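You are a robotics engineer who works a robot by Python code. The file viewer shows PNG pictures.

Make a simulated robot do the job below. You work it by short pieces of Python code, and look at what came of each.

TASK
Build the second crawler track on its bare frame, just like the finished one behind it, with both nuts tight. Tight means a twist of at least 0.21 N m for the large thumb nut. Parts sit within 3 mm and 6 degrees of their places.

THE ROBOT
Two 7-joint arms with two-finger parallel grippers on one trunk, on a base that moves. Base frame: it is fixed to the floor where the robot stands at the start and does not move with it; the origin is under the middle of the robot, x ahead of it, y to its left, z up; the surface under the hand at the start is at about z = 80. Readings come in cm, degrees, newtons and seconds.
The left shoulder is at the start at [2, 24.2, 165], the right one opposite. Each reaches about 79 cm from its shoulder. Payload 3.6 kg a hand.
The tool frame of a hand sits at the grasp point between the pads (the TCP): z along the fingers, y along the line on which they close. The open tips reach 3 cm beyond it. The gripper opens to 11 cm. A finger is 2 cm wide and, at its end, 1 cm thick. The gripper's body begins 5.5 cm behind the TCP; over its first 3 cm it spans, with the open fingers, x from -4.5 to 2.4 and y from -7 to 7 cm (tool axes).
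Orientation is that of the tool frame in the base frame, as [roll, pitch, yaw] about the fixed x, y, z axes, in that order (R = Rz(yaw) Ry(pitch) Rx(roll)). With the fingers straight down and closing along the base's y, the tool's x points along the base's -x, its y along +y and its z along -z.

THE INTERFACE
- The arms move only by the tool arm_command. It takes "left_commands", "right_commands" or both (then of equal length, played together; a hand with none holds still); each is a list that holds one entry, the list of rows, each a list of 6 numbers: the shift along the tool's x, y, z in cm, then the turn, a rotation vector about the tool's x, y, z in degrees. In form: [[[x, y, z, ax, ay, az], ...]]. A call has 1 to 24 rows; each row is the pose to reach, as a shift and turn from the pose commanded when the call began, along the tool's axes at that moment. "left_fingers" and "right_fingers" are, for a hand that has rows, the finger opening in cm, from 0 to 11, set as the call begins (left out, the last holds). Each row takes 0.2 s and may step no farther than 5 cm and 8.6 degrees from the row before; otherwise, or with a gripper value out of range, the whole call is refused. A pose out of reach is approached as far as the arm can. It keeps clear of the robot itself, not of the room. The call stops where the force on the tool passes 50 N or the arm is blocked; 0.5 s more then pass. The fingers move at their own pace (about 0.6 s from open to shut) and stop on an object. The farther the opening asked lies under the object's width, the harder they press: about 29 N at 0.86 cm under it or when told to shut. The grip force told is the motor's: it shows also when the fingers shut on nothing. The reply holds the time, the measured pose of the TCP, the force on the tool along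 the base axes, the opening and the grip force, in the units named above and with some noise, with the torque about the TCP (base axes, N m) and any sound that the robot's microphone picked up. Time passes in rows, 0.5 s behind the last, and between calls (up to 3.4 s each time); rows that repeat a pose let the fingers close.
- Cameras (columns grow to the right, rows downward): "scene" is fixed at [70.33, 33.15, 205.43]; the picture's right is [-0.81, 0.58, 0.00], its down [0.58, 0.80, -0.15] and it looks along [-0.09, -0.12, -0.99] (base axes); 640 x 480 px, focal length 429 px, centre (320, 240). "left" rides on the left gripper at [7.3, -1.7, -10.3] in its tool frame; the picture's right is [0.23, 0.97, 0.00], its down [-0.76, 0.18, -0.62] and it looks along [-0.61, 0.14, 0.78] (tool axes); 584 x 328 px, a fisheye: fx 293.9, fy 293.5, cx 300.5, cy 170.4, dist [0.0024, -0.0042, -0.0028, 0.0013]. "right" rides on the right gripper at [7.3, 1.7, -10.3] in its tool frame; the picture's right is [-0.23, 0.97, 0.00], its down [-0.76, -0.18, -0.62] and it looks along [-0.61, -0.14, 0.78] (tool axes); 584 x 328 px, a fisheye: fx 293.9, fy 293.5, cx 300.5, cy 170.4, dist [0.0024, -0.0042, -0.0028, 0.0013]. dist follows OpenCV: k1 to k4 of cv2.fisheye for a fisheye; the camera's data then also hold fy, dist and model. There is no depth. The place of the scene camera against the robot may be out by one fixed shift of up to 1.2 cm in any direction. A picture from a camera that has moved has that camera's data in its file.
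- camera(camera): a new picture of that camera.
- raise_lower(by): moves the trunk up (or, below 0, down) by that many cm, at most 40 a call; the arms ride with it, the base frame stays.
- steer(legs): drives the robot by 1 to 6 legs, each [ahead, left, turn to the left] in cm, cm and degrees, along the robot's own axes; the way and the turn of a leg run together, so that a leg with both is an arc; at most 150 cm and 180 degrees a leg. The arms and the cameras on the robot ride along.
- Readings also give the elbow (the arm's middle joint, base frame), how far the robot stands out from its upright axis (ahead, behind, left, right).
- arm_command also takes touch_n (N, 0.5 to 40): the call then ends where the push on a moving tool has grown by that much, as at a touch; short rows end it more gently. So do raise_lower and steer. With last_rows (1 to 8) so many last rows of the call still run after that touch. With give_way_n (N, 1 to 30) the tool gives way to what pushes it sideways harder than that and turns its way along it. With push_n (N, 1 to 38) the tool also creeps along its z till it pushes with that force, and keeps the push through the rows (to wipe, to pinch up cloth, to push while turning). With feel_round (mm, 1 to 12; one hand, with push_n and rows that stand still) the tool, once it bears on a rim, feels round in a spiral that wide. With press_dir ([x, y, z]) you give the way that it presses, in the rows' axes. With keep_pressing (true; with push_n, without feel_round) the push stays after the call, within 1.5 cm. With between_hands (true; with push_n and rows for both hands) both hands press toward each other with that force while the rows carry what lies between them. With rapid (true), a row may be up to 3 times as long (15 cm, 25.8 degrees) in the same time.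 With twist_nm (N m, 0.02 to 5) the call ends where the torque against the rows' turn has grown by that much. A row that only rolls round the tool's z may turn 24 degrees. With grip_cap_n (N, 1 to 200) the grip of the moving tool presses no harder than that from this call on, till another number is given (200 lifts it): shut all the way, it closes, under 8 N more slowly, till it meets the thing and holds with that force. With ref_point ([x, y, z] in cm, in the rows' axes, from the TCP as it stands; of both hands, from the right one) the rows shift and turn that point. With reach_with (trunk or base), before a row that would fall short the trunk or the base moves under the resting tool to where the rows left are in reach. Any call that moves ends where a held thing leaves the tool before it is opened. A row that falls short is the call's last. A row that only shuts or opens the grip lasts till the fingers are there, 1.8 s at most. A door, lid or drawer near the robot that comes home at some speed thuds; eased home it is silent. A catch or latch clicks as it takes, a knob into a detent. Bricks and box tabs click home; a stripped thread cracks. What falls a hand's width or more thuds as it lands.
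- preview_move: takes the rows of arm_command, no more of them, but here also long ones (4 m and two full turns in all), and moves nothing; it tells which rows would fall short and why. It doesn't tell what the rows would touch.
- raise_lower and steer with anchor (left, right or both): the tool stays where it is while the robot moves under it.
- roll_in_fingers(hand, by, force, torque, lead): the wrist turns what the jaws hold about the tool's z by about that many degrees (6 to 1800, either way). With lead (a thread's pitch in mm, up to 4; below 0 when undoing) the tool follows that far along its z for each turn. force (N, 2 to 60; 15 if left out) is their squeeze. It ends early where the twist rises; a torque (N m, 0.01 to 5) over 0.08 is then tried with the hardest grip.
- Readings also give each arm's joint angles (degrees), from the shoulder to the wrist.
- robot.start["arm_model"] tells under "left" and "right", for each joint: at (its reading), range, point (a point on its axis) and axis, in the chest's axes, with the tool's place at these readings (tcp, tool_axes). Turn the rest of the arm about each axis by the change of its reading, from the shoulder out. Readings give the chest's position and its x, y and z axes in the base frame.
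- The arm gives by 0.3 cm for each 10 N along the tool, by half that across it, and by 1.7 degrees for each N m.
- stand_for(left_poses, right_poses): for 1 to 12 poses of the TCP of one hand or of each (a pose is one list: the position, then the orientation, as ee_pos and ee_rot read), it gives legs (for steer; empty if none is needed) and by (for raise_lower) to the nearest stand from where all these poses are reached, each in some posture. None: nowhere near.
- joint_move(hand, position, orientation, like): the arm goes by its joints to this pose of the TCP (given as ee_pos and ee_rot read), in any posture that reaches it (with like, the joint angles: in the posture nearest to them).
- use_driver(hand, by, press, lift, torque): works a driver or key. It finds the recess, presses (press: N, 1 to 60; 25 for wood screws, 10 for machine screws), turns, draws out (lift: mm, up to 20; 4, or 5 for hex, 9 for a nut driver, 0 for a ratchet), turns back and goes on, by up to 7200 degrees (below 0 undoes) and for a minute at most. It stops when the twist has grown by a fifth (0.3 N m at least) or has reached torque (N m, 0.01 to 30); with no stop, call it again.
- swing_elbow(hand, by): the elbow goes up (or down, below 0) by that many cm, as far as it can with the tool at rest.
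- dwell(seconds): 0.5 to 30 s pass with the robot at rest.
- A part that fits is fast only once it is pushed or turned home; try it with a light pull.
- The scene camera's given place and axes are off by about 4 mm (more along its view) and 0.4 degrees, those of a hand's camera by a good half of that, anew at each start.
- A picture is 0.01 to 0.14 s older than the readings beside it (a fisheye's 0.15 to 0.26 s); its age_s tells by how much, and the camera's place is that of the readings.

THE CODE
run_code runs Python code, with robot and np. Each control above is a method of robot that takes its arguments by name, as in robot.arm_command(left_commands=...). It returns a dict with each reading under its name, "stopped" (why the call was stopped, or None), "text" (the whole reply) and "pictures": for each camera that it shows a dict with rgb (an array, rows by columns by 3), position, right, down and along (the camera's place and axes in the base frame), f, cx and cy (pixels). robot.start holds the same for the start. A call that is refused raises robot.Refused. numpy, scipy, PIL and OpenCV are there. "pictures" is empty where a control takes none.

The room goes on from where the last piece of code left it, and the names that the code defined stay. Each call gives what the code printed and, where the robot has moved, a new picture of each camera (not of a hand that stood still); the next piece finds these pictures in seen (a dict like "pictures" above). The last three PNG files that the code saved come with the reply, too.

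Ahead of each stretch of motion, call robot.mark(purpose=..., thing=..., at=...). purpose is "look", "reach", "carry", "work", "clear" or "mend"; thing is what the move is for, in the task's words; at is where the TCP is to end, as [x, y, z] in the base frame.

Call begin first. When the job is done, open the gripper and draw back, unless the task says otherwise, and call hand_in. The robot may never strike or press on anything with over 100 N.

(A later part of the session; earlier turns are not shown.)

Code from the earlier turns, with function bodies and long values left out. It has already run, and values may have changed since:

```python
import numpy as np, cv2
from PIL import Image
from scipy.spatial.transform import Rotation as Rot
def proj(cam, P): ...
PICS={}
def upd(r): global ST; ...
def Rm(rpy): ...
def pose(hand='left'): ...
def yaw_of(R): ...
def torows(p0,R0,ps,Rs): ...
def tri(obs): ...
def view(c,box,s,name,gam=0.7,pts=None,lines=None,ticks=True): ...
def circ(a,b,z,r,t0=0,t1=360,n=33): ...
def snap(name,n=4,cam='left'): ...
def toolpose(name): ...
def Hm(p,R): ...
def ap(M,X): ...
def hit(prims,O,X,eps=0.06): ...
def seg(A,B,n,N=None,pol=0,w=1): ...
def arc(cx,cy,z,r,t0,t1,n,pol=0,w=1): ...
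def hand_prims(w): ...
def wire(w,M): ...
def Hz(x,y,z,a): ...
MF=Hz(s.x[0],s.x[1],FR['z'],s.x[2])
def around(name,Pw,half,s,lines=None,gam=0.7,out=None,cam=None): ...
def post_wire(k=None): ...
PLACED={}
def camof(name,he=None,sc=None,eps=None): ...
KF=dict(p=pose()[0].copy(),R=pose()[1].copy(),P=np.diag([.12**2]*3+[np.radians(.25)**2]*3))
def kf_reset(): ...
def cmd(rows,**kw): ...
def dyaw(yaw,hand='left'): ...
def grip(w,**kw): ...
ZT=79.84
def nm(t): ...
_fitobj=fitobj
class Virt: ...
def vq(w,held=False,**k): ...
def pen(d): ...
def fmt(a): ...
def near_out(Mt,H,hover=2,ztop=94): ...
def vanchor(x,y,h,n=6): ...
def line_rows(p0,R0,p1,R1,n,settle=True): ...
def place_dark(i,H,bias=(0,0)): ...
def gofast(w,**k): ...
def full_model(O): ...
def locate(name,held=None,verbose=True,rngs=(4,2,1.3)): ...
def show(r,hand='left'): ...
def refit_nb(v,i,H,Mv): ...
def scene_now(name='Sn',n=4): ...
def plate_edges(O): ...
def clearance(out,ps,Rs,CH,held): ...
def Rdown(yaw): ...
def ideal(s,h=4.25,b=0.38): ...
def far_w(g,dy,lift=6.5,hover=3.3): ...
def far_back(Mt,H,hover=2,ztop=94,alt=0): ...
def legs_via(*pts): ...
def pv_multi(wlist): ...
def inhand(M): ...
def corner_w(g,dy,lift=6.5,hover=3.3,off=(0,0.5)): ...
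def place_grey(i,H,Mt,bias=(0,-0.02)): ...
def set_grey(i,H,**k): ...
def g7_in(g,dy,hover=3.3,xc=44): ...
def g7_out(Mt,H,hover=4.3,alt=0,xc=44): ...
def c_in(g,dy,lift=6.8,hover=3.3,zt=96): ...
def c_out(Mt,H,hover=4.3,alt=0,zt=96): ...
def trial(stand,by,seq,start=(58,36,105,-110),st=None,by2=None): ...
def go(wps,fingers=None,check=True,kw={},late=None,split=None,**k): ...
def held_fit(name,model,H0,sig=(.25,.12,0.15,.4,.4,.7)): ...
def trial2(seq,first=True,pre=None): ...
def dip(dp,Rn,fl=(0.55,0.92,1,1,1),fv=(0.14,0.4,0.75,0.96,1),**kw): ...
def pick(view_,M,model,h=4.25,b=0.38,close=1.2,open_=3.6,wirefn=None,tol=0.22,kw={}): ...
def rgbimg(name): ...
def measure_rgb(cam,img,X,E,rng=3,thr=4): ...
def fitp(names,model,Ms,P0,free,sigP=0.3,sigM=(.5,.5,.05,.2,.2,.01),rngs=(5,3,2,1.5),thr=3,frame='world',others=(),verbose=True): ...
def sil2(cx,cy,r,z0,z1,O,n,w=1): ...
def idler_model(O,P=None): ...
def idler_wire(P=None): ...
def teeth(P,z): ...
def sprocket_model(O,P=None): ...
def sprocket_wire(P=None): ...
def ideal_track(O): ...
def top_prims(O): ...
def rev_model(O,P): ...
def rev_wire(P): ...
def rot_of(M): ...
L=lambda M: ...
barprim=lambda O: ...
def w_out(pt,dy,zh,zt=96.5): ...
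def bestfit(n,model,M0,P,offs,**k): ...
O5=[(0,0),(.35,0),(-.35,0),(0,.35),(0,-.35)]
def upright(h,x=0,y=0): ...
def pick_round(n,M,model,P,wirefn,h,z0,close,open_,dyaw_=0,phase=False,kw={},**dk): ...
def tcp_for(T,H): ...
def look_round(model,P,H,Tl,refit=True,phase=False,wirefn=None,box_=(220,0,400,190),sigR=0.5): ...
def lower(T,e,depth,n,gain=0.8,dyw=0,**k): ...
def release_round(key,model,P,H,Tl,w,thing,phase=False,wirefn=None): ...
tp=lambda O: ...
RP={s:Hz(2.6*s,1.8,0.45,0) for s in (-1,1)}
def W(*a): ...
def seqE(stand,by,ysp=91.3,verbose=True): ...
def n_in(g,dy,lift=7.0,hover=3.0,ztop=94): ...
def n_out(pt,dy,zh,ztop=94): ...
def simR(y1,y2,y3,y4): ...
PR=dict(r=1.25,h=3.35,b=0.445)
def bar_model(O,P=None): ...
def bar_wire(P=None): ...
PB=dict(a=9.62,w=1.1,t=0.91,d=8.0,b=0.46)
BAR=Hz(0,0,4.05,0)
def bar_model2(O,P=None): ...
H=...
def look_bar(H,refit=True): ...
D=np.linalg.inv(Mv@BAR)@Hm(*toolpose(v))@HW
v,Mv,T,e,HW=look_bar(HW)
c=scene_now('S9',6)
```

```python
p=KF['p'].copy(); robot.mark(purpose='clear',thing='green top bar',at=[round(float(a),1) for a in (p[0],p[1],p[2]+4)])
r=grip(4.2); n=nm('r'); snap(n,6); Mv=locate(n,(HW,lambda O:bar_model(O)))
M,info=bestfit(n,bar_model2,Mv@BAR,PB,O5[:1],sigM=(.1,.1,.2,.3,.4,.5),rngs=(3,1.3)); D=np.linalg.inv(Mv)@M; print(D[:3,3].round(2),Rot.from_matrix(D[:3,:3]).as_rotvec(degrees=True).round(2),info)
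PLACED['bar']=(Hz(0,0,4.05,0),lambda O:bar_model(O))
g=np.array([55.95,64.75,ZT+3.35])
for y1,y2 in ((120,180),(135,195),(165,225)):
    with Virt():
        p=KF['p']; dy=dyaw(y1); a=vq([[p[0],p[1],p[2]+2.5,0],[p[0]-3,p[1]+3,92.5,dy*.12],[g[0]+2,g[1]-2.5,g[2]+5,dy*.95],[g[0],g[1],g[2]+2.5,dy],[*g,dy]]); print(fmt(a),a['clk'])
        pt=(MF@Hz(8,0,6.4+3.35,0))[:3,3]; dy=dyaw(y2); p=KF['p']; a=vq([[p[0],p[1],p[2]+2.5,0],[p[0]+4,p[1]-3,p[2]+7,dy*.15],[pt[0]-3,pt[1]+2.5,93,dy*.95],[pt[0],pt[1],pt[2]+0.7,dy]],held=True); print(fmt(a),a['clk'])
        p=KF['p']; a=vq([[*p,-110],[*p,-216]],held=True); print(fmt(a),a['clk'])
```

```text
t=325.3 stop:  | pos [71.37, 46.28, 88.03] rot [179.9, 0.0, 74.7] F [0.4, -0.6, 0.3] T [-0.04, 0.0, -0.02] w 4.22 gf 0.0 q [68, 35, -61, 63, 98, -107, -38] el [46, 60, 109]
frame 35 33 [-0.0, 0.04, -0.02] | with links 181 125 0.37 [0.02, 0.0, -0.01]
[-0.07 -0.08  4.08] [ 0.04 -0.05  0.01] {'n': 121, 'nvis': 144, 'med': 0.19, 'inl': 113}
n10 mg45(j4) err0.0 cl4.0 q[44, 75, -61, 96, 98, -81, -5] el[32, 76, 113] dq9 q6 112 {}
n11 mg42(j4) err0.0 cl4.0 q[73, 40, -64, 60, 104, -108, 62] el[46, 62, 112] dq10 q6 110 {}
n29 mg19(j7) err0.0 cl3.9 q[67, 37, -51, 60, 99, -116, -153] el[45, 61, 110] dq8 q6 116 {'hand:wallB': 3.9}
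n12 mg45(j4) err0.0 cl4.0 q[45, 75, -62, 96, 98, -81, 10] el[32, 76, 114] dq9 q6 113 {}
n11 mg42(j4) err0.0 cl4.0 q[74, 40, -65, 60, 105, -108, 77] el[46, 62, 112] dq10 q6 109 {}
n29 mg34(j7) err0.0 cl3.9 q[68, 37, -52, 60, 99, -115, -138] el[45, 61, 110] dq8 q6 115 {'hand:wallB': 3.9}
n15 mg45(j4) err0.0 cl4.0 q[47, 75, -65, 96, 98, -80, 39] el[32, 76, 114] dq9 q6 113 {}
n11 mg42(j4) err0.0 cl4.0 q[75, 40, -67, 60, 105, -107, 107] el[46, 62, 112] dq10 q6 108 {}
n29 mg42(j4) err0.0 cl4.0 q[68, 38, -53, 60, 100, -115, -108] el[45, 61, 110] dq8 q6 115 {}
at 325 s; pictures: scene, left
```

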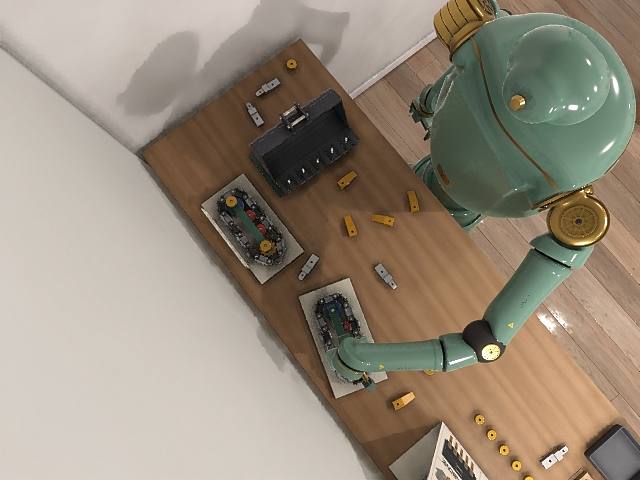

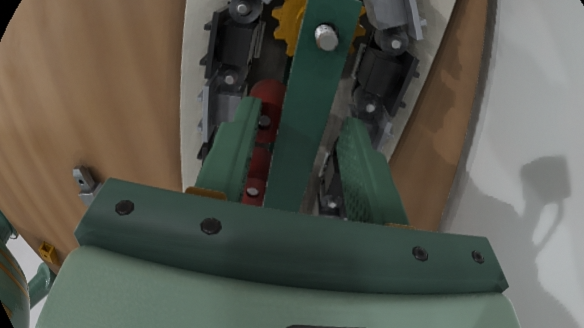

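```python
p=KF['p']; dy=dyaw(128)
robot.mark(purpose='reach',thing='large thumb nut',at=[round(float(a),1) for a in g])
r=go([[p[0],p[1],p[2]+2.5,0],[p[0]-3,p[1]+3,92.5,dy*.12],[g[0]+2,g[1]-2.5,g[2]+5,dy*.95],[g[0],g[1],g[2]+2.3,dy]])
n=nm('c'); snap(n,8); nN=n
PN=dict(r=1.48,h=1.4,b=0.4)
M,info=bestfit(n,rev_model,Hz(g[0],g[1],ZT,0),PN,O5,sigM=(.6,.6,.1,.2,.2,.01),rngs=(5,3,1.5)); print(M[:3,3],info)
around(n,M[:3,3]+[0,0,1],36,11,gam=0.6,out='a.png'); around(n,M[:3,3]+[0,0,1],36,11,gam=0.6,out='b.png',lines=wire(rev_wire(PN),M))
```

```text
t=327.7 stop:  | pos [55.84, 64.69, 85.33] rot [179.9, -0.4, 127.9] F [0.2, -0.5, -0.3] T [-0.02, 0.03, 0.01] w 4.22 gf 0.0 q [46, 76, -61, 98, 100, -84, 4] el [32, 77, 114]
   rows 11 innov [-0.11 -0.06 -0.16  0.38  0.17 -0.1 ]
[55.56459793 64.66345469 79.88439658] {'n': 58, 'nvis': 74, 'med': 0.21, 'inl': 50}
at 328 s; pictures: scene, left, a.png, b.png
```

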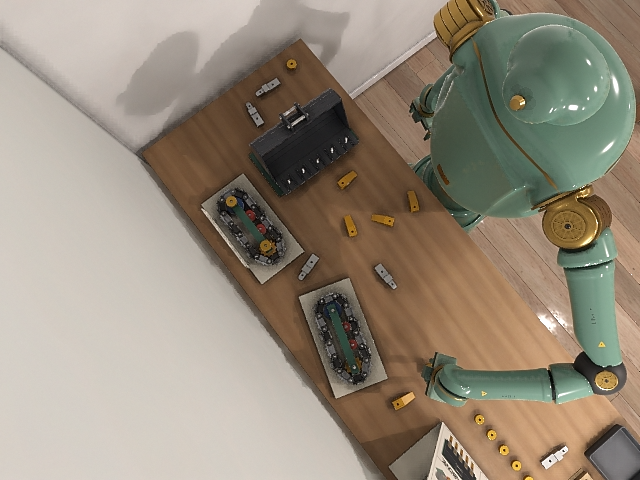

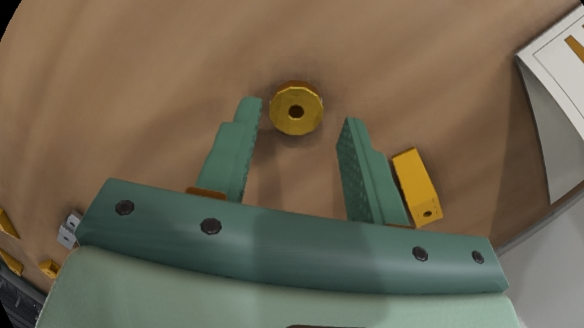

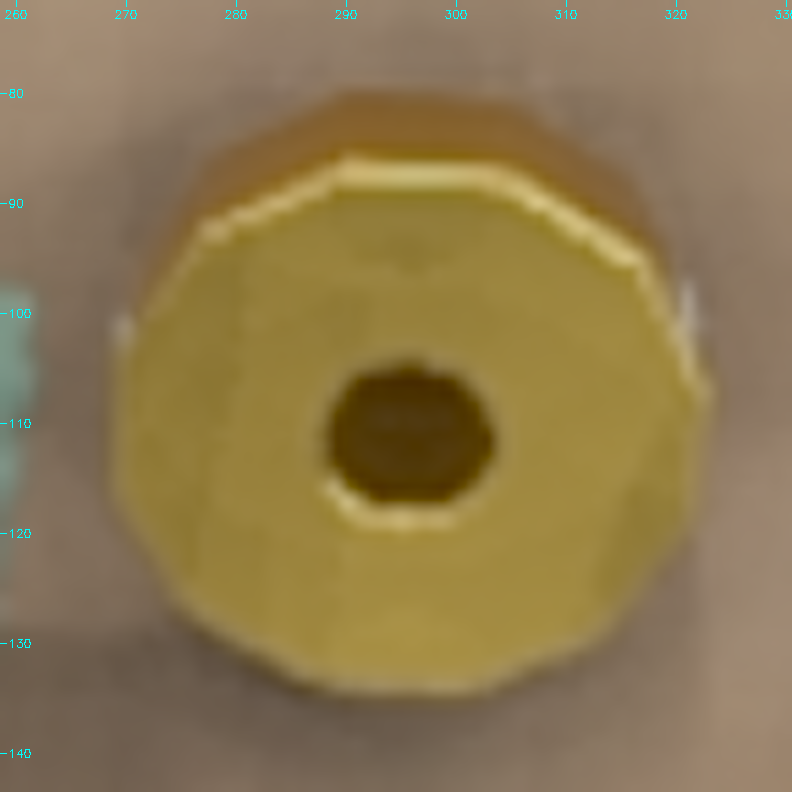

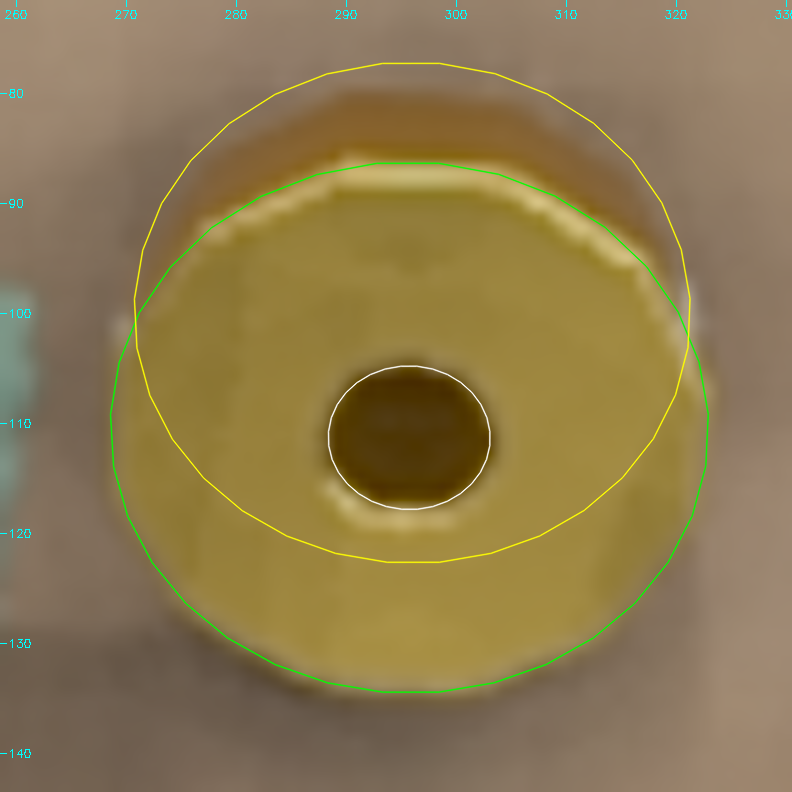

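```python
def gon(P,z):
    t=np.radians(15+30*np.arange(13)); R=P['f']/np.cos(np.radians(15)); return np.stack([R*np.cos(t),R*np.sin(t),np.full(13,z)],1)
def nut_model(O,P=None):
    P=P or PN; pr=[('cyl',0,0,P['f'],0,P['h'])]; E=arc(0,0,P['h'],P['b'],0,360,14,w=0.8); d=O[:2]/np.linalg.norm(O[:2])
    for z in (P['h'],0):
        G=gon(P,z)
        for a,b in zip(G[:-1],G[1:]):
            m=(a+b)[:2]/2; E+=seg(a,b,3,None,0,1 if z else (0.8 if (m@d)/P['f']>0.45 else 0))
    return pr,E
def nut_wire(P=None):
    P=P or PN; return [(gon(P,P['h']),(0,255,0)),(gon(P,0),(255,255,0)),(circ(0,0,P['h'],P['b']),(255,255,255))]
PN=dict(f=1.47,h=1.05,b=0.42); best=None
for ph in (0,10,20):
    MM,P,inf=fitp([n],nut_model,Hz(M[0,3]+0.1,M[1,3]-0.1,ZT,ph),PN,list(PN),sigM=(.4,.4,.03,.1,.1,8),rngs=(3,2,1.3),verbose=False); print(MM[0][:3,3].round(2),round(rot_of(MM[0]),1),{k:round(float(v),2) for k,v in P.items()},inf)
    if best is None or inf[0]['inl']-20*inf[0]['med']>best[0]: best=(inf[0]['inl']-20*inf[0]['med'],MM[0],P)
_,M,P=best; around(n,M[:3,3]+[0,0,1],36,11,gam=0.6,out='b.png',lines=wire(nut_wire(P),M)); print(toolpose(n)[0],KF['p'],yaw_of(toolpose(n)[1]))
```

```text
[55.73 64.52 79.84] -11.3 {'f': 1.53, 'h': 1.0, 'b': 0.42} [{'n': 65, 'nvis': 68, 'med': 0.13, 'inl': 61}]
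[55.74 64.51 79.84] 16.6 {'f': 1.52, 'h': 0.98, 'b': 0.42} [{'n': 60, 'nvis': 67, 'med': 0.12, 'inl': 60}]
[55.74 64.51 79.84] 17.5 {'f': 1.52, 'h': 0.98, 'b': 0.42} [{'n': 62, 'nvis': 67, 'med': 0.13, 'inl': 61}]
[55.89017598 64.69267343 85.28348579] [55.9307775  64.74007196 85.47022029] 127.90979814974092
at 328 s; pictures: b.png
```

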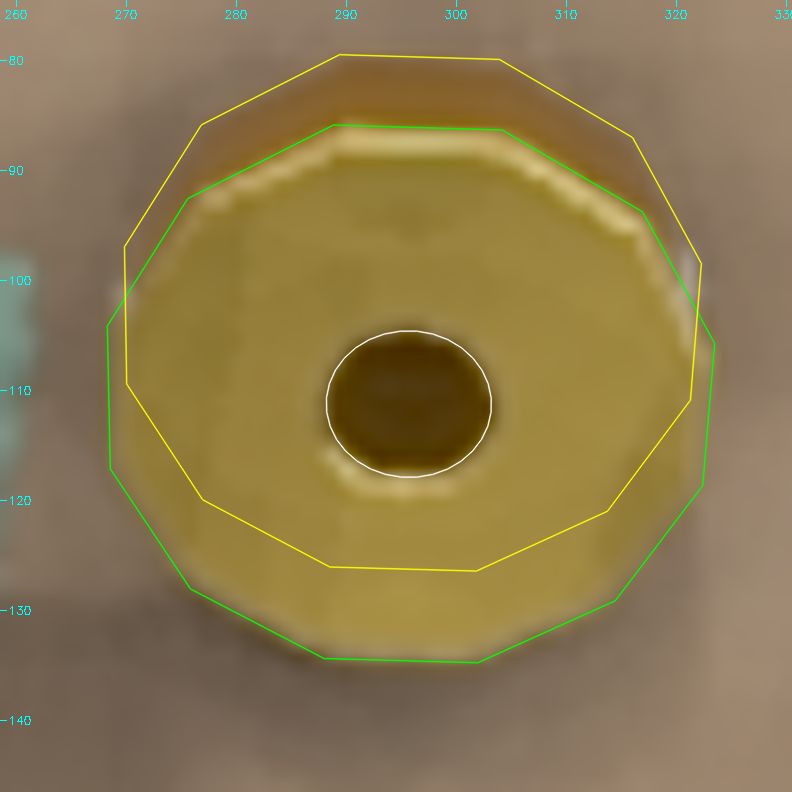

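```python
cand=[]
for k,c_ in PICS.items():
    if c_.get('model')!='fisheye' or k in ('R0','R1'): continue
    try: c=camof(k)
    except Exception: continue
    for nme,Pw in (('nut1',np.array([55.7,64.55,ZT+0.8])),('nut2',np.array([34.4,-33.2,ZT+0.8]))):
        d=Pw-c['position']; Ln=np.linalg.norm(d); u,v_=proj(c,Pw)
        if d@c['along']<=0 or not(12<u<572 and 12<v_<316): continue
        Hi=np.linalg.inv(Hm(*toolpose(k)))
        if hit([('box',-4.5,2.5,-5.6,5.6,-12,-5.4)]+hand_prims(c_['w'])[1:],ap(Hi,c['position']),ap(Hi,Pw[None]))[0]: continue
        cand.append((round(np.degrees(np.arccos(-d[2]/Ln))),round(Ln),k,nme,round(u),round(v_)))
cand.sort(key=lambda a:-np.sin(np.radians(a[0]))/a[1]); print(cand[:16])
ims=[]
for a in cand[:8]:
    hf=int(3.0*294/a[1]); Pw=np.array([55.7,64.55,ZT+0.8]) if a[3]=='nut1' else np.array([34.4,-33.2,ZT+0.8])
    ims.append(cv2.resize(around(a[2],Pw,hf,6,gam=0.55),(300,300)))
Image.fromarray(np.vstack([np.hstack(ims[:4]),np.hstack(ims[4:8])])).save('a.png')
```

```text
[(37, 17, 'g27', 'nut1', 415, 131), (37, 17, 'h28', 'nut1', 415, 131), (32, 16, 'g11', 'nut1', 469, 27), (32, 16, 'g12', 'nut1', 471, 22), (32, 16, 'h13', 'nut1', 471, 22), (51, 24, 'p57', 'nut1', 53, 106), (51, 24, 'r58', 'nut1', 52, 106), (47, 25, 'p56', 'nut1', 73, 90), (44, 26, 'p54', 'nut1', 84, 80), (44, 26, 'p55', 'nut1', 84, 80), (32, 20, 'c26', 'nut1', 398, 111), (26, 17, 'c150', 'nut1', 296, 109), (27, 19, 'c10', 'nut1', 446, 13), (56, 55, 'L2', 'nut2', 13, 82), (56, 59, 'm1', 'nut2', 25, 114), (50, 59, 'L1', 'nut2', 39, 64)]
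at 328 s; pictures: a.png
```

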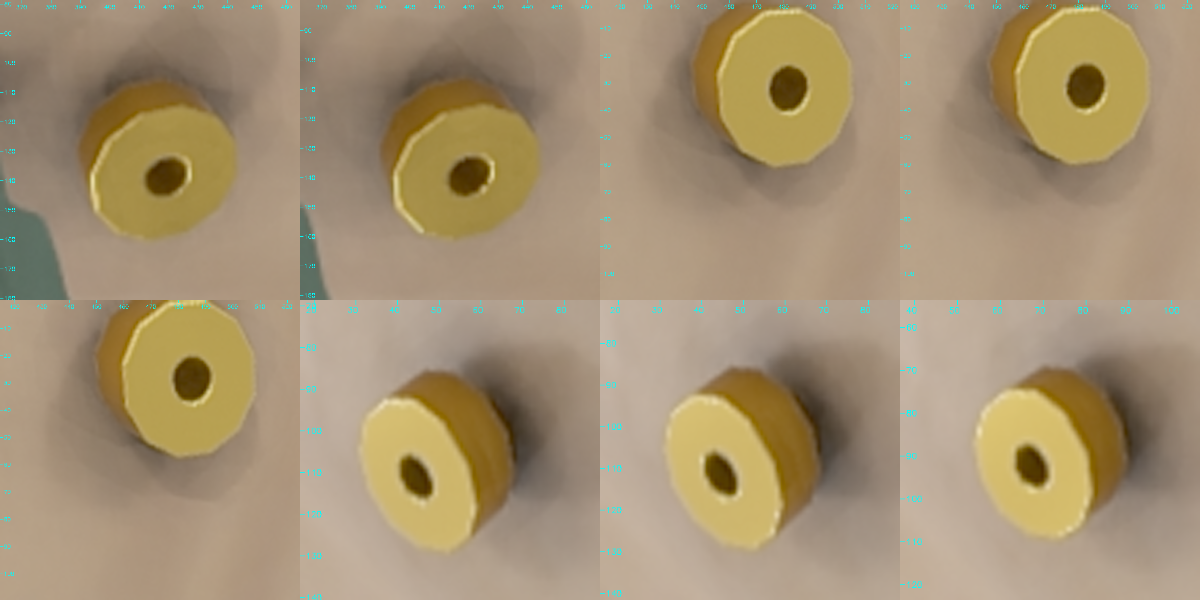

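```python
PN=dict(f=1.47,h=0.95,b=0.41); obs=[]; rays=[]
for k in ('h28','h13','p57','r58','p56','p54','c26',nN):
    c=camof(k); b_=None
    for z in (0,0.3,0.6,0.9):
        for dx,dy_ in ((0,0),(-.2,.15)):
            MM,P,inf=fitp([k],nut_model,Hz(55.7+dx,64.55+dy_,ZT+z,17.5),PN,[],sigM=(.5,.5,.5,.1,.1,3),rngs=(4,2,1.3),verbose=False); sc=inf[0]['inl']-20*inf[0]['med']
            if b_ is None or sc>b_[0]: b_=(sc,MM[0],inf[0])
    top=ap(b_[1],[0,0,PN['h']]); obs.append((c,proj(c,top))); print(k,top.round(2),round(rot_of(b_[1]),1),b_[2])
print(tri(obs))
```

```text
h28 [55.68 64.51 81.45] 16.0 {'n': 61, 'nvis': 69, 'med': 0.17, 'inl': 56}
h13 [55.95 64.52 81.64] 16.2 {'n': 53, 'nvis': 68, 'med': 0.16, 'inl': 51}
p57 [55.41 64.75 81.36] 17.2 {'n': 61, 'nvis': 69, 'med': 0.23, 'inl': 56}
r58 [55.52 64.67 81.37] 17.1 {'n': 62, 'nvis': 69, 'med': 0.19, 'inl': 53}
p56 [55.53 64.7  81.11] 17.0 {'n': 63, 'nvis': 69, 'med': 0.15, 'inl': 62}
p54 [55.61 64.77 81.17] 17.2 {'n': 65, 'nvis': 69, 'med': 0.17, 'inl': 63}
c26 [55.94 64.53 81.36] 16.5 {'n': 62, 'nvis': 69, 'med': 0.16, 'inl': 59}
c150 [55.57 64.66 81.27] 17.4 {'n': 62, 'nvis': 67, 'med': 0.12, 'inl': 61}
(array([55.82, 64.62, 81.52]), [[-0.9, -1.5], [-3.1, -3.0], [1.6, -0.8], [0.6, -0.7], [-0.9, 1.0], [-0.2, 1.6], [-1.0, 2.7], [2.3, 5.6]])
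at 328 s; pictures: none, as the robot has not moved
```

```python
def nut_model(O,P=None):
    P=P or PN; pr=[('cyl',0,0,P['f'],P['z'],P['h'])]; E=arc(0,0,P['h'],P['b'],0,360,14,w=0.8); d=O[:2]/np.linalg.norm(O[:2])
    for z,top in ((P['h'],1),(P['z'],0)):
        G=gon(P,z)
        for a,b in zip(G[:-1],G[1:]):
            m=(a+b)[:2]/2; E+=seg(a,b,3,None,0,1 if top else (0.8 if (m@d)/P['f']>0.45 else 0))
    return pr,E
def nut_wire(P=None):
    P=P or PN; return [(gon(P,P['h']),(0,255,0)),(gon(P,P['z']),(255,255,0)),(circ(0,0,P['h'],P['b']),(255,255,255))]
PN=dict(f=1.46,h=1.6,z=0.66,b=0.405)
M,info=bestfit(nN,nut_model,Hz(55.6,64.65,ZT,17),PN,O5[:1],sigM=(.4,.4,.15,.1,.1,4),rngs=(3,2,1.3)); print(M[:3,3],rot_of(M),info)
dyw=(rot_of(M)-yaw_of(toolpose(nN)[1])+15)%30-15; print(dyw)
HW,hN=pick_round(nN,M,nut_model,PN,nut_wire,3.5,ZT,1.9,4.2,dyaw_=dyw,phase=True,fl=(0.55,0.95,1,1),fv=(0.25,0.65,0.95,1))
print(rot_of(upright(0).T@HW))
```

```text
[55.52682058 64.69545482 79.78367743] 17.274476561906216 {'n': 61, 'nvis': 67, 'med': 0.13, 'inl': 60}
9.36467841216529
t=328.8 stop:  | pos [55.56, 64.77, 83.25] rot [179.8, -0.3, 137.1] F [0.6, 0.1, 0.5] T [-0.01, 0.02, 0.0] w 4.22 gf 0.0 q [44, 75, -62, 97, 98, -81, 13] el [32, 77, 113]
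before closing [-0.   -0.05  3.43] {'n': 19, 'nvis': 68, 'med': 0.44, 'inl': 14}
t=329.4 stop:  | pos [55.65, 64.74, 83.15] rot [179.8, -0.1, 137.2] F [-0.7, 0.3, 1.0] T [-0.01, 0.04, 0.0] w 2.8 gf 24.0 q [44, 75, -62, 97, 97, -81, 13] el [32, 77, 113]
held [-0.3  -0.    3.12] axis [0.5 0.2] {'n': 54, 'nvis': 58, 'med': 0.21, 'inl': 50}
-121.7983974814424
at 329 s; pictures: scene, left, a.png
```

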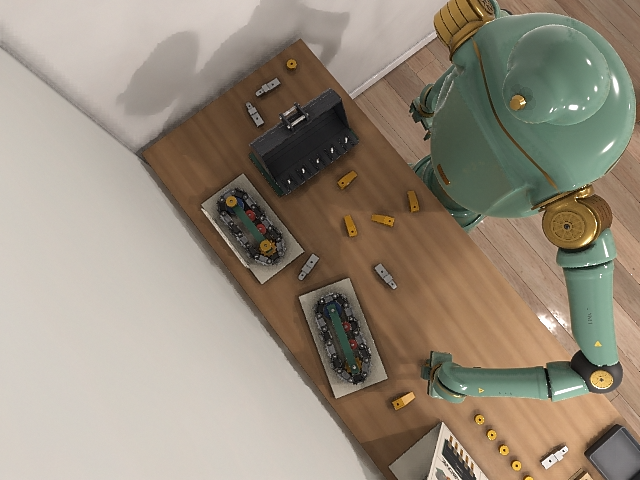

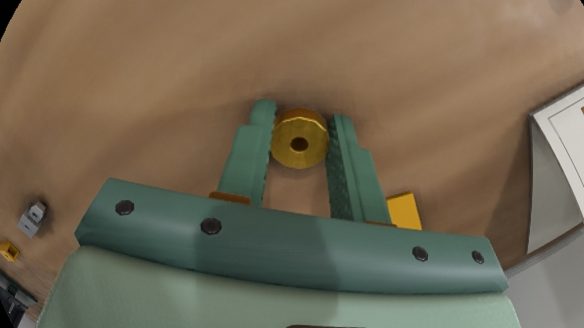

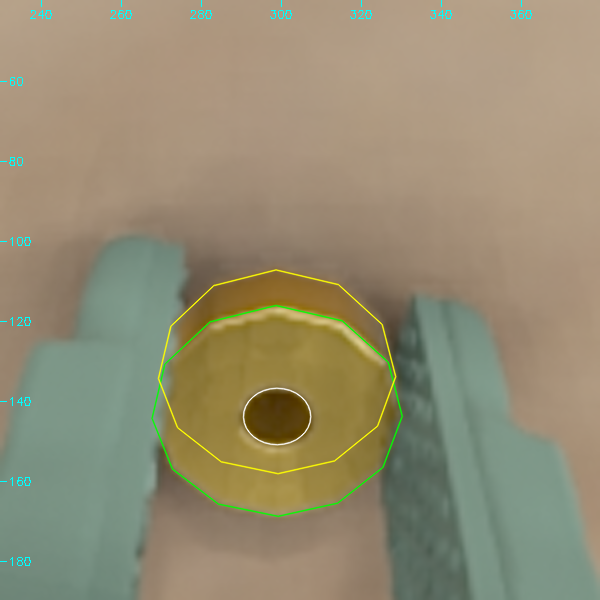

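```python
PN=dict(f=1.452,h=1.7,z=0.74,b=0.405)
H0=HW.copy(); H0[2,3]+=0.05
HW,info=bestfit(hN,nut_model,H0,PN,O5[:1],sigM=(.3,.1,.2,.3,.3,3),rngs=(3,1.3),frame='tool'); print(HW[:3,3],np.degrees(HW[:2,2]),info)
HW[:3,:3]=upright(0)[:3,:3]@Rm([0,0,round(rot_of(upright(0).T@HW)/30)*30])
ST_TOP={k:Hz(k,0,6.4,0) for k in (-8,8)}
y=180; pt=tcp_for(MF@ST_TOP[8],HW)(y); dy=dyaw(y); p=KF['p']
robot.mark(purpose='carry',thing='large thumb nut',at=[round(float(a),1) for a in pt])
r=go([[p[0],p[1],p[2]+2.5,0],[p[0]+4,p[1]-3,p[2]+7,dy*.15],[pt[0]-3,pt[1]+2.5,93.3,dy*.95],[pt[0],pt[1],pt[2]+1.7,dy],[pt[0],pt[1],pt[2]+0.8,dy]],vmax=3.6)
v,Mv,T,e,HW=look_round(nut_model,PN,HW,ST_TOP[8],phase=True,wirefn=nut_wire,sigR=0.3)
```

```text
[-0.2554926  -0.00977064  3.14828346] [0.63234811 0.14240235] {'n': 57, 'nvis': 59, 'med': 0.21, 'inl': 48}
t=331.8 stop:  | pos [72.59, 51.04, 91.36] rot [179.7, -0.2, -179.8] F [-1.1, 0.9, 0.3] T [0.01, 0.01, -0.02] w 2.8 gf 24.9 q [73, 39, -64, 60, 104, -109, 63] el [46, 62, 112]
   rows 11 innov [ 0.22 -0.13 -0.03  0.3   0.2   0.2 ]
frame 34 32 [-0.22, 0.21, -0.05] | with links 171 134 0.32 [0.04, -0.06, -0.07]
held [-0.25  0.01  3.18] {'n': 54, 'nvis': 58, 'med': 0.32, 'inl': 46} err (array([ 0.15, -0.45,  0.88]), array([ -0.1,  -0.2, -15.7]))
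at 332 s; pictures: scene, left, b.png
```

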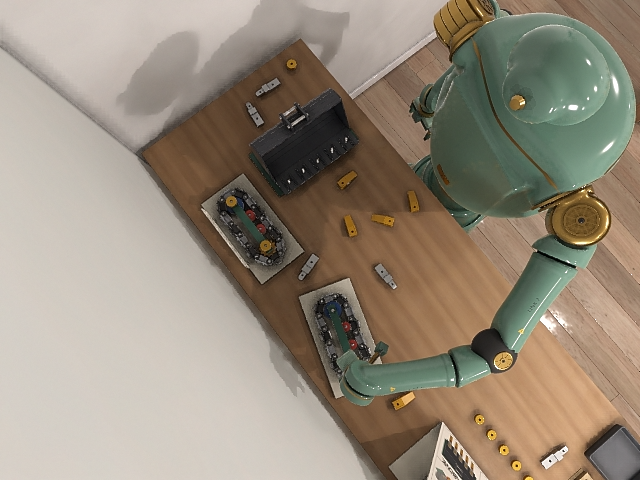

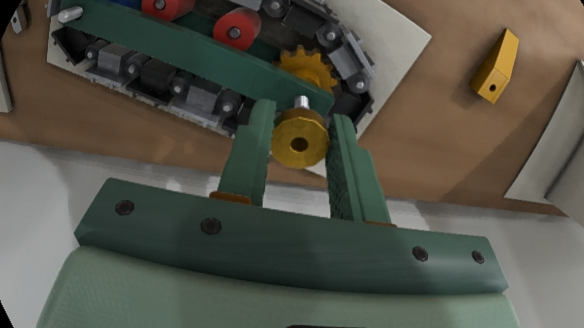

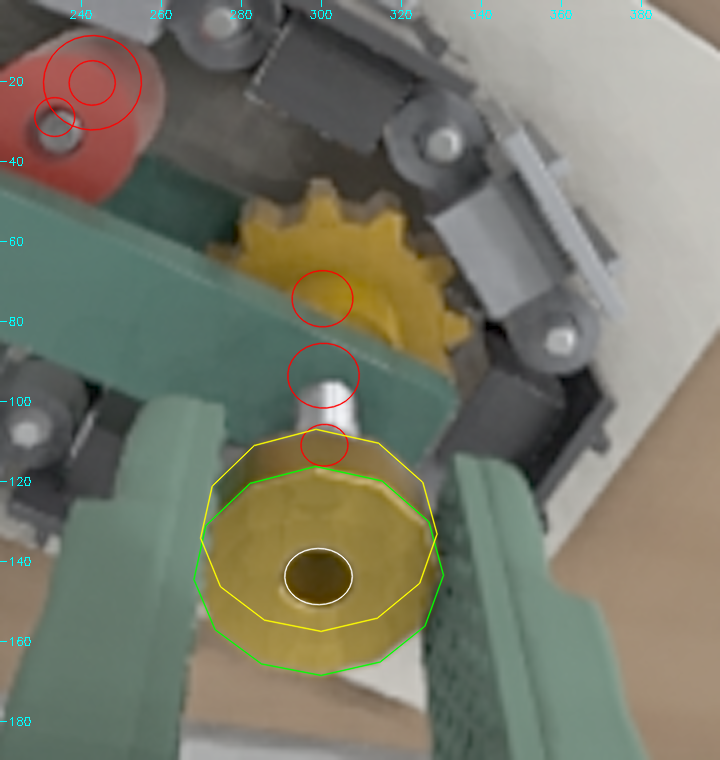

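```python
PLACED['bar']=(Hz(-0.06,-0.07,4.06,0),lambda O:bar_model2(O))
for k,s in (('rollerP',1),('rollerM',-1)): PLACED[k]=(RP[s].copy(),lambda O:rev_model(O,PR))
def full_model2(O):
    pr,E=full_model(O); E=[e for e in E]
    for j,(Mo,mo) in PLACED.items():
        if isinstance(j,int): continue
        Ol=ap(np.linalg.inv(Mo),O); R=Mo[:3,:3]; Es=mo(Ol)[1]
        if j=='bar': Es=[e for e in Es[::2] if abs(e[0][0])<9.3]
        E+=[(R@x+Mo[:3,3],R@t,R@n,p,w*0.7) for x,t,n,p,w in Es]
    for u in (-8,8): E+=sil2(u,0,0.4,5.0,6.2,O,6,w=1.5)
    return pr,E
def locate2(name,held=None,M0=None):
    M=locate(name,held,verbose=False) if M0 is None else M0
    oth=[(M@Mo,mo) for Mo,mo in PLACED.values()]+([(Hm(*toolpose(name))@held[0],held[1])] if held else [])
    M2,info=_fitobj(name,full_model2,M,sig=(.3,.3,0.2,0.15,0.15,1),others=oth,rngs=(2.5,1.5,1.2),thr=6); print('frame2',info,(np.linalg.inv(MF)@M2)[:3,3].round(2)); return M2
def look_nut(H,k,refit=True):
    v=nm('p'); snap(v,8)
    if refit: H,info=bestfit(v,nut_model,H,PN,O5[:1],sigM=(.1,.05,.04,.3,.3,2),rngs=(3,1.3),frame='tool')
    Mv=locate2(v,(H,lambda O:nut_model(O))); Mh=Hm(*toolpose(v))@H; D=np.linalg.inv(Mv@ST_TOP[k])@Mh; e=(D[:3,3].round(2),np.r_[np.degrees(D[:2,2]),0].round(1)); print('held',H[:3,3].round(2),'err',e)
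    view(camof(v),(255,70,345,175),8,'b.png',gam=0.55,lines=wire([(circ(k,0,4.97,0.4),(255,0,0)),(circ(k,0,6.4,0.31),(255,0,0))],Mv)+wire(nut_wire()+[(circ(0,0,0,0.41),(0,255,255))],Mh))
    return v,Mv,Mv@ST_TOP[k],e,H
v,Mv,T,e,HW=look_nut(HW,8); print(KF['p'],pose()[0])
```

```text
frame2 {'n': 223, 'nvis': 751, 'med': 0.4, 'inl': 160, 'dx': [0.07, -0.06, -0.08, -0.07, 0.21, -0.32]} [-0.12  0.09 -0.2 ]
held [-0.26  0.    3.18] err (array([ 0.05, -0.35,  0.99]), array([-0.3, -0.3,  0. ]))
[72.40435866 51.15297696 91.37767796] [72.59 51.04 91.36]
at 332 s; pictures: b.png
```

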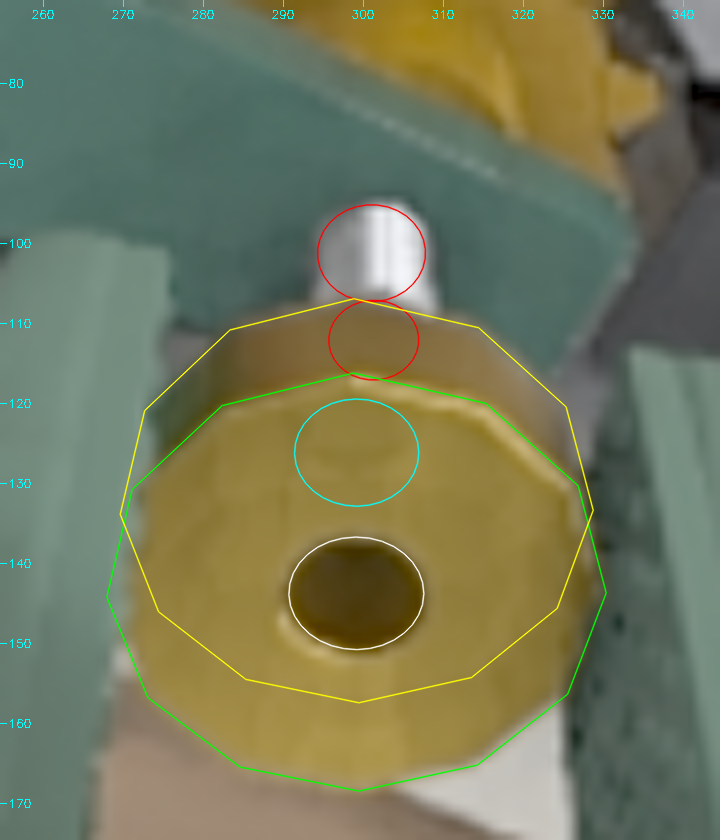

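```python
r=lower(T,e,0.5,1,gain=0.65,lead=0.25)
v,Mv,T,e,HW=look_nut(HW,8); print(KF['p'],pose()[0])
```

```text
t=332.7 stop:  | pos [72.18, 51.16, 90.8] rot [179.7, -0.2, -179.9] F [0.7, 0.4, -1.8] T [-0.02, 0.01, 0.02] w 2.8 gf 25.1 q [72, 40, -64, 62, 104, -108, 63] el [46, 62, 111]
frame2 {'n': 459, 'nvis': 1067, 'med': 0.28, 'inl': 359, 'dx': [-0.01, -0.0, 0.01, 0.11, -0.05, 0.05]} [ 0.03  0.11 -0.16]
held [-0.25  0.    3.19] err (array([-0.01,  0.05,  0.3 ]), array([ 0.1, -0.2,  0. ]))
[72.17824562 51.17800344 90.86111328] [72.18 51.16 90.8 ]
at 333 s; pictures: scene, left, b.png
```

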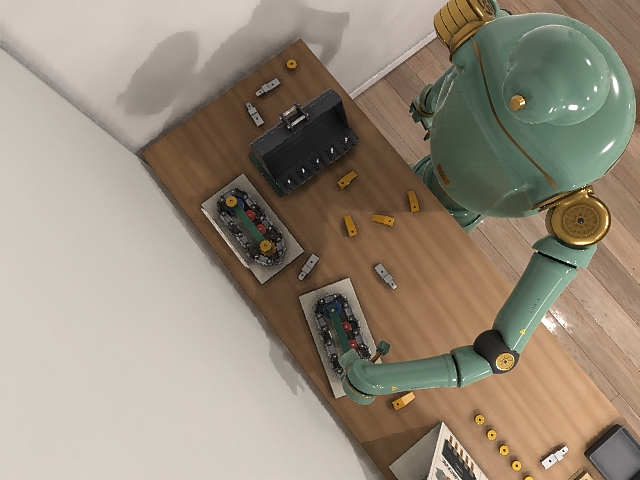

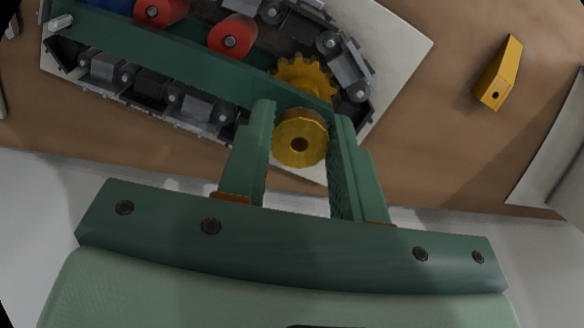

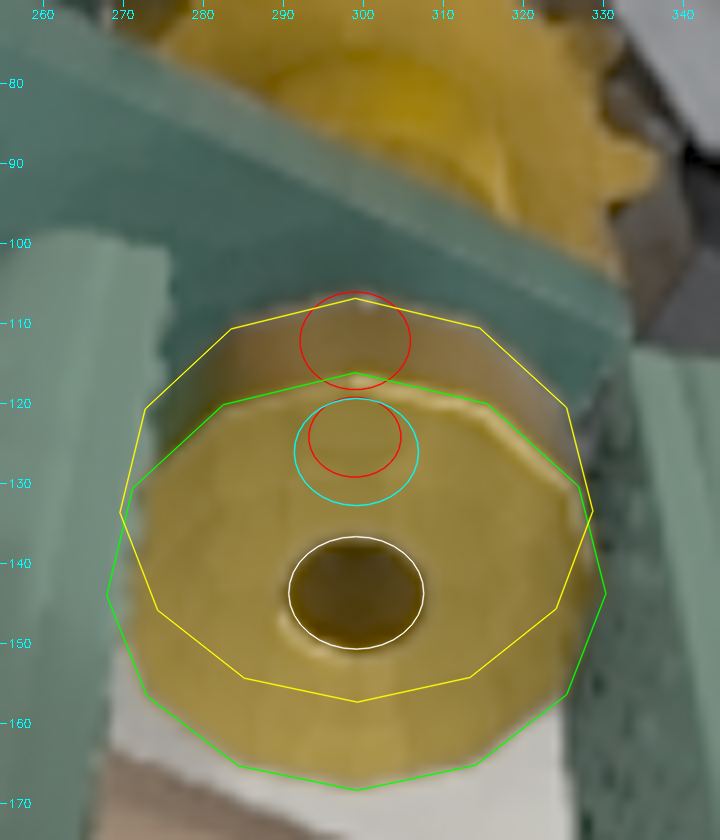

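```python
p0,R0=KF['p'].copy(),KF['R'].copy()
r=cmd(torows(p0,R0,[p0-[0,0,d] for d in (0.2,0.4,0.55,0.7,0.85,1.0,1.15,1.3)],[R0]*8),touch_n=4); show(r); print(r['stopped'])
v,Mv,T,e,HW=look_nut(HW,8)
```

```text
t=335.1 stop: stopped in row 8 (left hand): the force on the tool changed  | pos [72.21, 51.23, 89.78] rot [179.8, -0.1, -179.8] F [-0.4, 0.4, -0.7] T [-0.02, 0.0, 0.03] w 2.71 gf 28.6 q [71, 40, -64, 61, 102, -107, 62] el [45, 63, 111]
stopped in row 8 (left hand): the force on the tool changed by as much as was asked; the commanded pose now lies on the row's line, as far along as the tool got
frame2 {'n': 461, 'nvis': 1056, 'med': 0.3, 'inl': 352, 'dx': [-0.02, -0.0, 0.01, 0.02, -0.1, 0.02]} [ 0.03  0.06 -0.04]
held [-0.3   0.    3.18] err (array([-0.02,  0.06, -0.77]), array([ 0.3, -0.2,  0. ]))
at 335 s; pictures: scene, left, b.png
```

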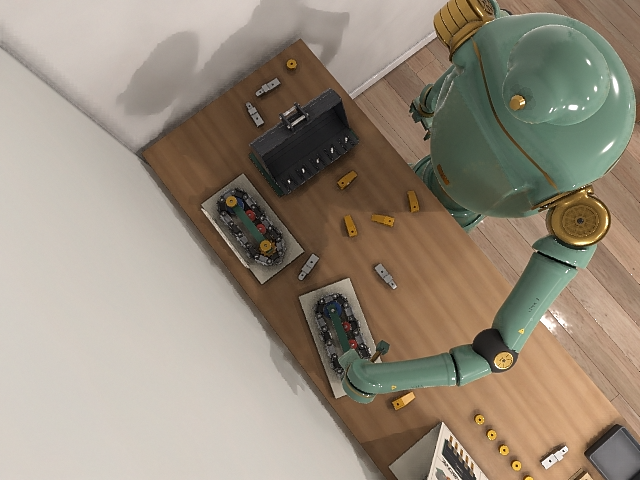

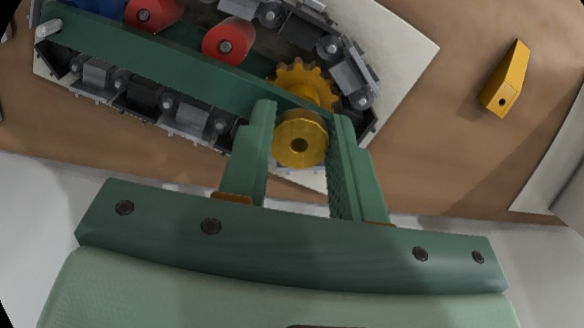

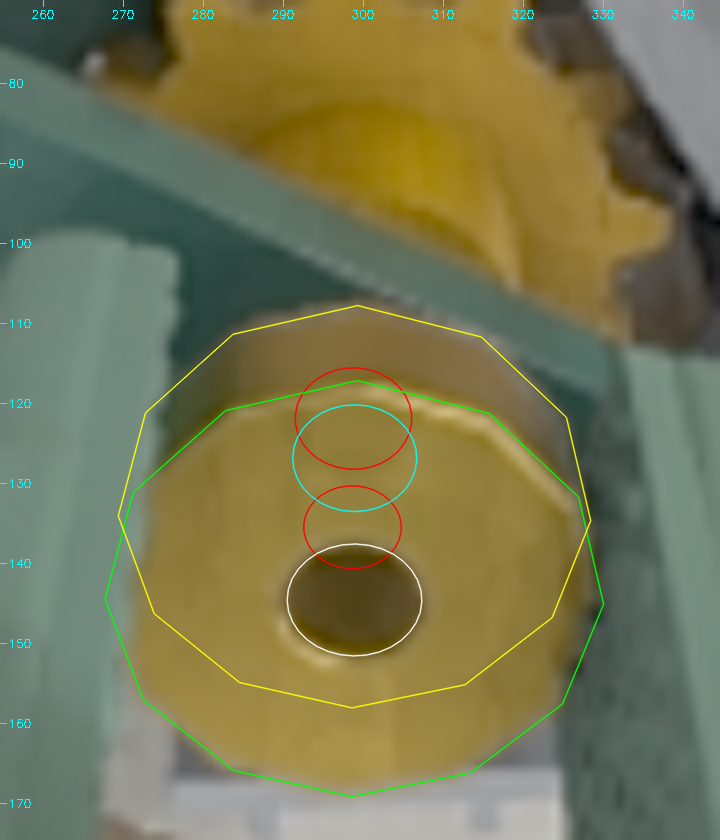

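```python
p=KF['p']; robot.mark(purpose='work',thing='large thumb nut',at=[round(float(a),1) for a in (p[0],p[1],p[2]-0.4)])
e_start=e
rows=[[0,0,0,0,0,8.2*k] for k in range(1,25)]
r=upd(robot.arm_command(left_commands=[rows],ref_point=[-0.29,0,0],push_n=4,twist_nm=0.18)); kf_reset(); print(r['text'])
```

```text
time: 340.4
left_ee_pos: [72.81, 51.13, 89.71]
left_ee_rot: [-180.0, -0.2, -16.8]
left_force: [5.4, -1.4, 5.0]
left_torque: [-0.03, -0.11, 0.03]
left_gripper_width: 2.71
left_grip_force: 28.9
left_joint angles: [66.7, 35.9, -51.5, 58.1, 96.2, -112.4, -136.1]
left_elbow: [45.34, 60.51, 109.09]
right_ee_pos: [0.86, -0.79, 54.02]
right_ee_rot: [180.0, -0.1, 169.4]
right_force: [0.5, -0.2, 0.2]
right_torque: [0.01, -0.01, -0.04]
right_gripper_width: 11.01
right_grip_force: 0.1
right_joint angles: [-42.0, 10.4, -5.8, 82.3, 14.0, -37.6, 17.6]
right_elbow: [-12.04, 0.23, 98.91]
left joints allow a turn about the tool's z of: [30.0, -310.0]
trunk travel left (down, up): [-32.6, 43.7]
robot x, y, heading: [8.05, 26.66, -10.8]
stands out: [69.2, 31.6, 48.1, 35.0]
chest position: [12.55, 25.29, 121.41]
chest axes: [[0.9749, -0.1842, -0.1252], [0.1857, 0.9826, 0.0002], [0.123, -0.0234, 0.9921]]
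stops so far: 1
at 340 s; pictures: scene, left
```

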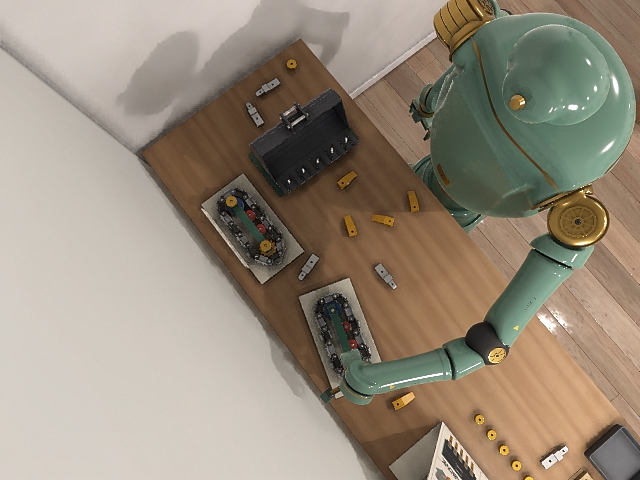

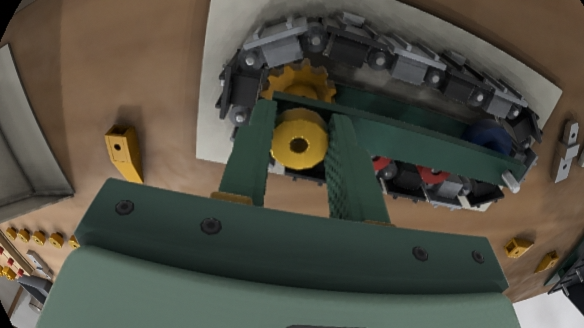

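```python
v,Mv,T,e,HW=look_nut(HW,8); print(HW[:3,3], toolpose(v)[0], rot_of(upright(0).T@HW))
```

```text
frame2 {'n': 553, 'nvis': 882, 'med': 0.35, 'inl': 405, 'dx': [0.01, -0.0, -0.02, -0.01, 0.06, -0.02]} [ 0.02  0.46 -0.08]
held [-0.35 -0.02  3.19] err (array([ 0.01, -0.01, -0.81]), array([-0.2,  0.5,  0. ]))
[-0.35497961 -0.02289654  3.18997089] [72.8857051  51.08214477 89.73573886] -123.02326618480276
at 340 s; pictures: b.png
```

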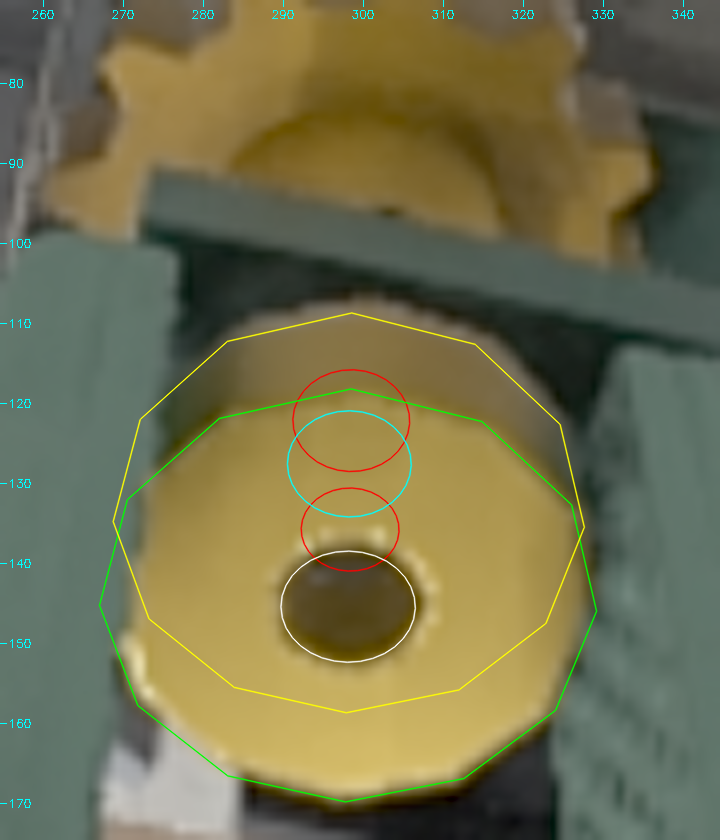

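```python
D=np.linalg.inv(MF)@Mv; print(D[:3,3].round(2),rot_of(D))
c=scene_now('S10',8); a=view(camof('S9'),(290,270,400,405),5,None,gam=0.7,lines=wire(post_wire()[-1:],MF)); b=view(camof('S10'),(290,270,400,405),5,None,gam=0.7,lines=wire(post_wire()[-1:],MF))
Image.fromarray(np.hstack([a,b])).save('a.png')
```

```text
[ 0.02  0.46 -0.08] -2.745001215318103
at 340 s; pictures: a.png
```

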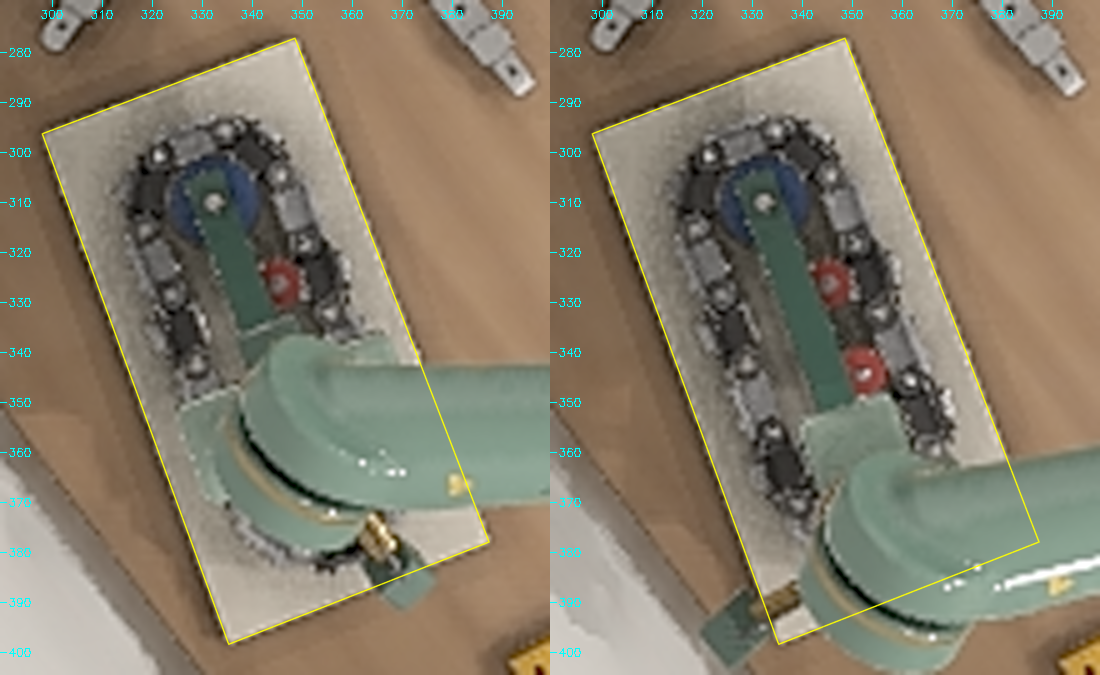

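```python
sh=[-0.28,-0.02,-0.35]
rows=[[0,0,0,0,0,0],[0,0,0,0,0,0],sh+[0,0,-6]]+[sh+[0,0,-a] for a in (26,49,72,95,118,138,148,150)]
r=upd(robot.arm_command(left_commands=[rows],left_fingers=3.8)); kf_reset(); show(r)
def see_nut(k,h0,ph=None):
    v=nm('n'); snap(v,8); Mv=locate2(v); b_=None
    for a in ((0,10,20) if ph is None else (ph,)):
        for dz in (0,-0.25,0.25):
            M,info=bestfit(v,nut_model,Mv@Hz(k,0,h0+dz,a),PN,O5[:1],sigM=(.04,.04,.3,.2,.2,6),rngs=(3,2,1.3)); sc=info['inl']-20*info['med']
            if b_ is None or sc>b_[0]: b_=(sc,M,info)
    _,M,info=b_; D=np.linalg.inv(Mv)@M; H=np.linalg.inv(Hm(*toolpose(v)))@M
    print('nut on frame',D[:3,3].round(2),'flats',round(rot_of(D)%30,1),'| in tool',H[:3,3].round(2),'flats',round((rot_of(upright(0).T@H)+15)%30-15,1),info)
    view(camof(v),(255,70,345,175),8,'b.png',gam=0.55,lines=wire([(circ(k,0,6.4,0.31),(255,0,0))],Mv)+wire(nut_wire(),M)); return v,Mv,D,H
v,Mv,D,H=see_nut(8,5.6)
```

```text
t=343.8 stop:  | pos [72.53, 51.06, 89.97] rot [179.9, 0.0, 133.3] F [-0.2, 0.1, 1.0] T [0.04, -0.03, -0.06] w 3.83 gf 0.1 q [68, 38, -56, 60, 99, -111, 15] el [46, 62, 110]
frame2 {'n': 508, 'nvis': 903, 'med': 0.33, 'inl': 386, 'dx': [0.0, -0.0, -0.0, 0.06, 0.01, -0.0]} [-0.11 -0.04 -0.04]
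nut on frame [7.99 0.06 5.6 ] flats 22.3 | in tool [-0.04 -0.01  3.33] flats -5.9 {'n': 58, 'nvis': 68, 'med': 0.25, 'inl': 49}
at 344 s; pictures: scene, left, b.png
```

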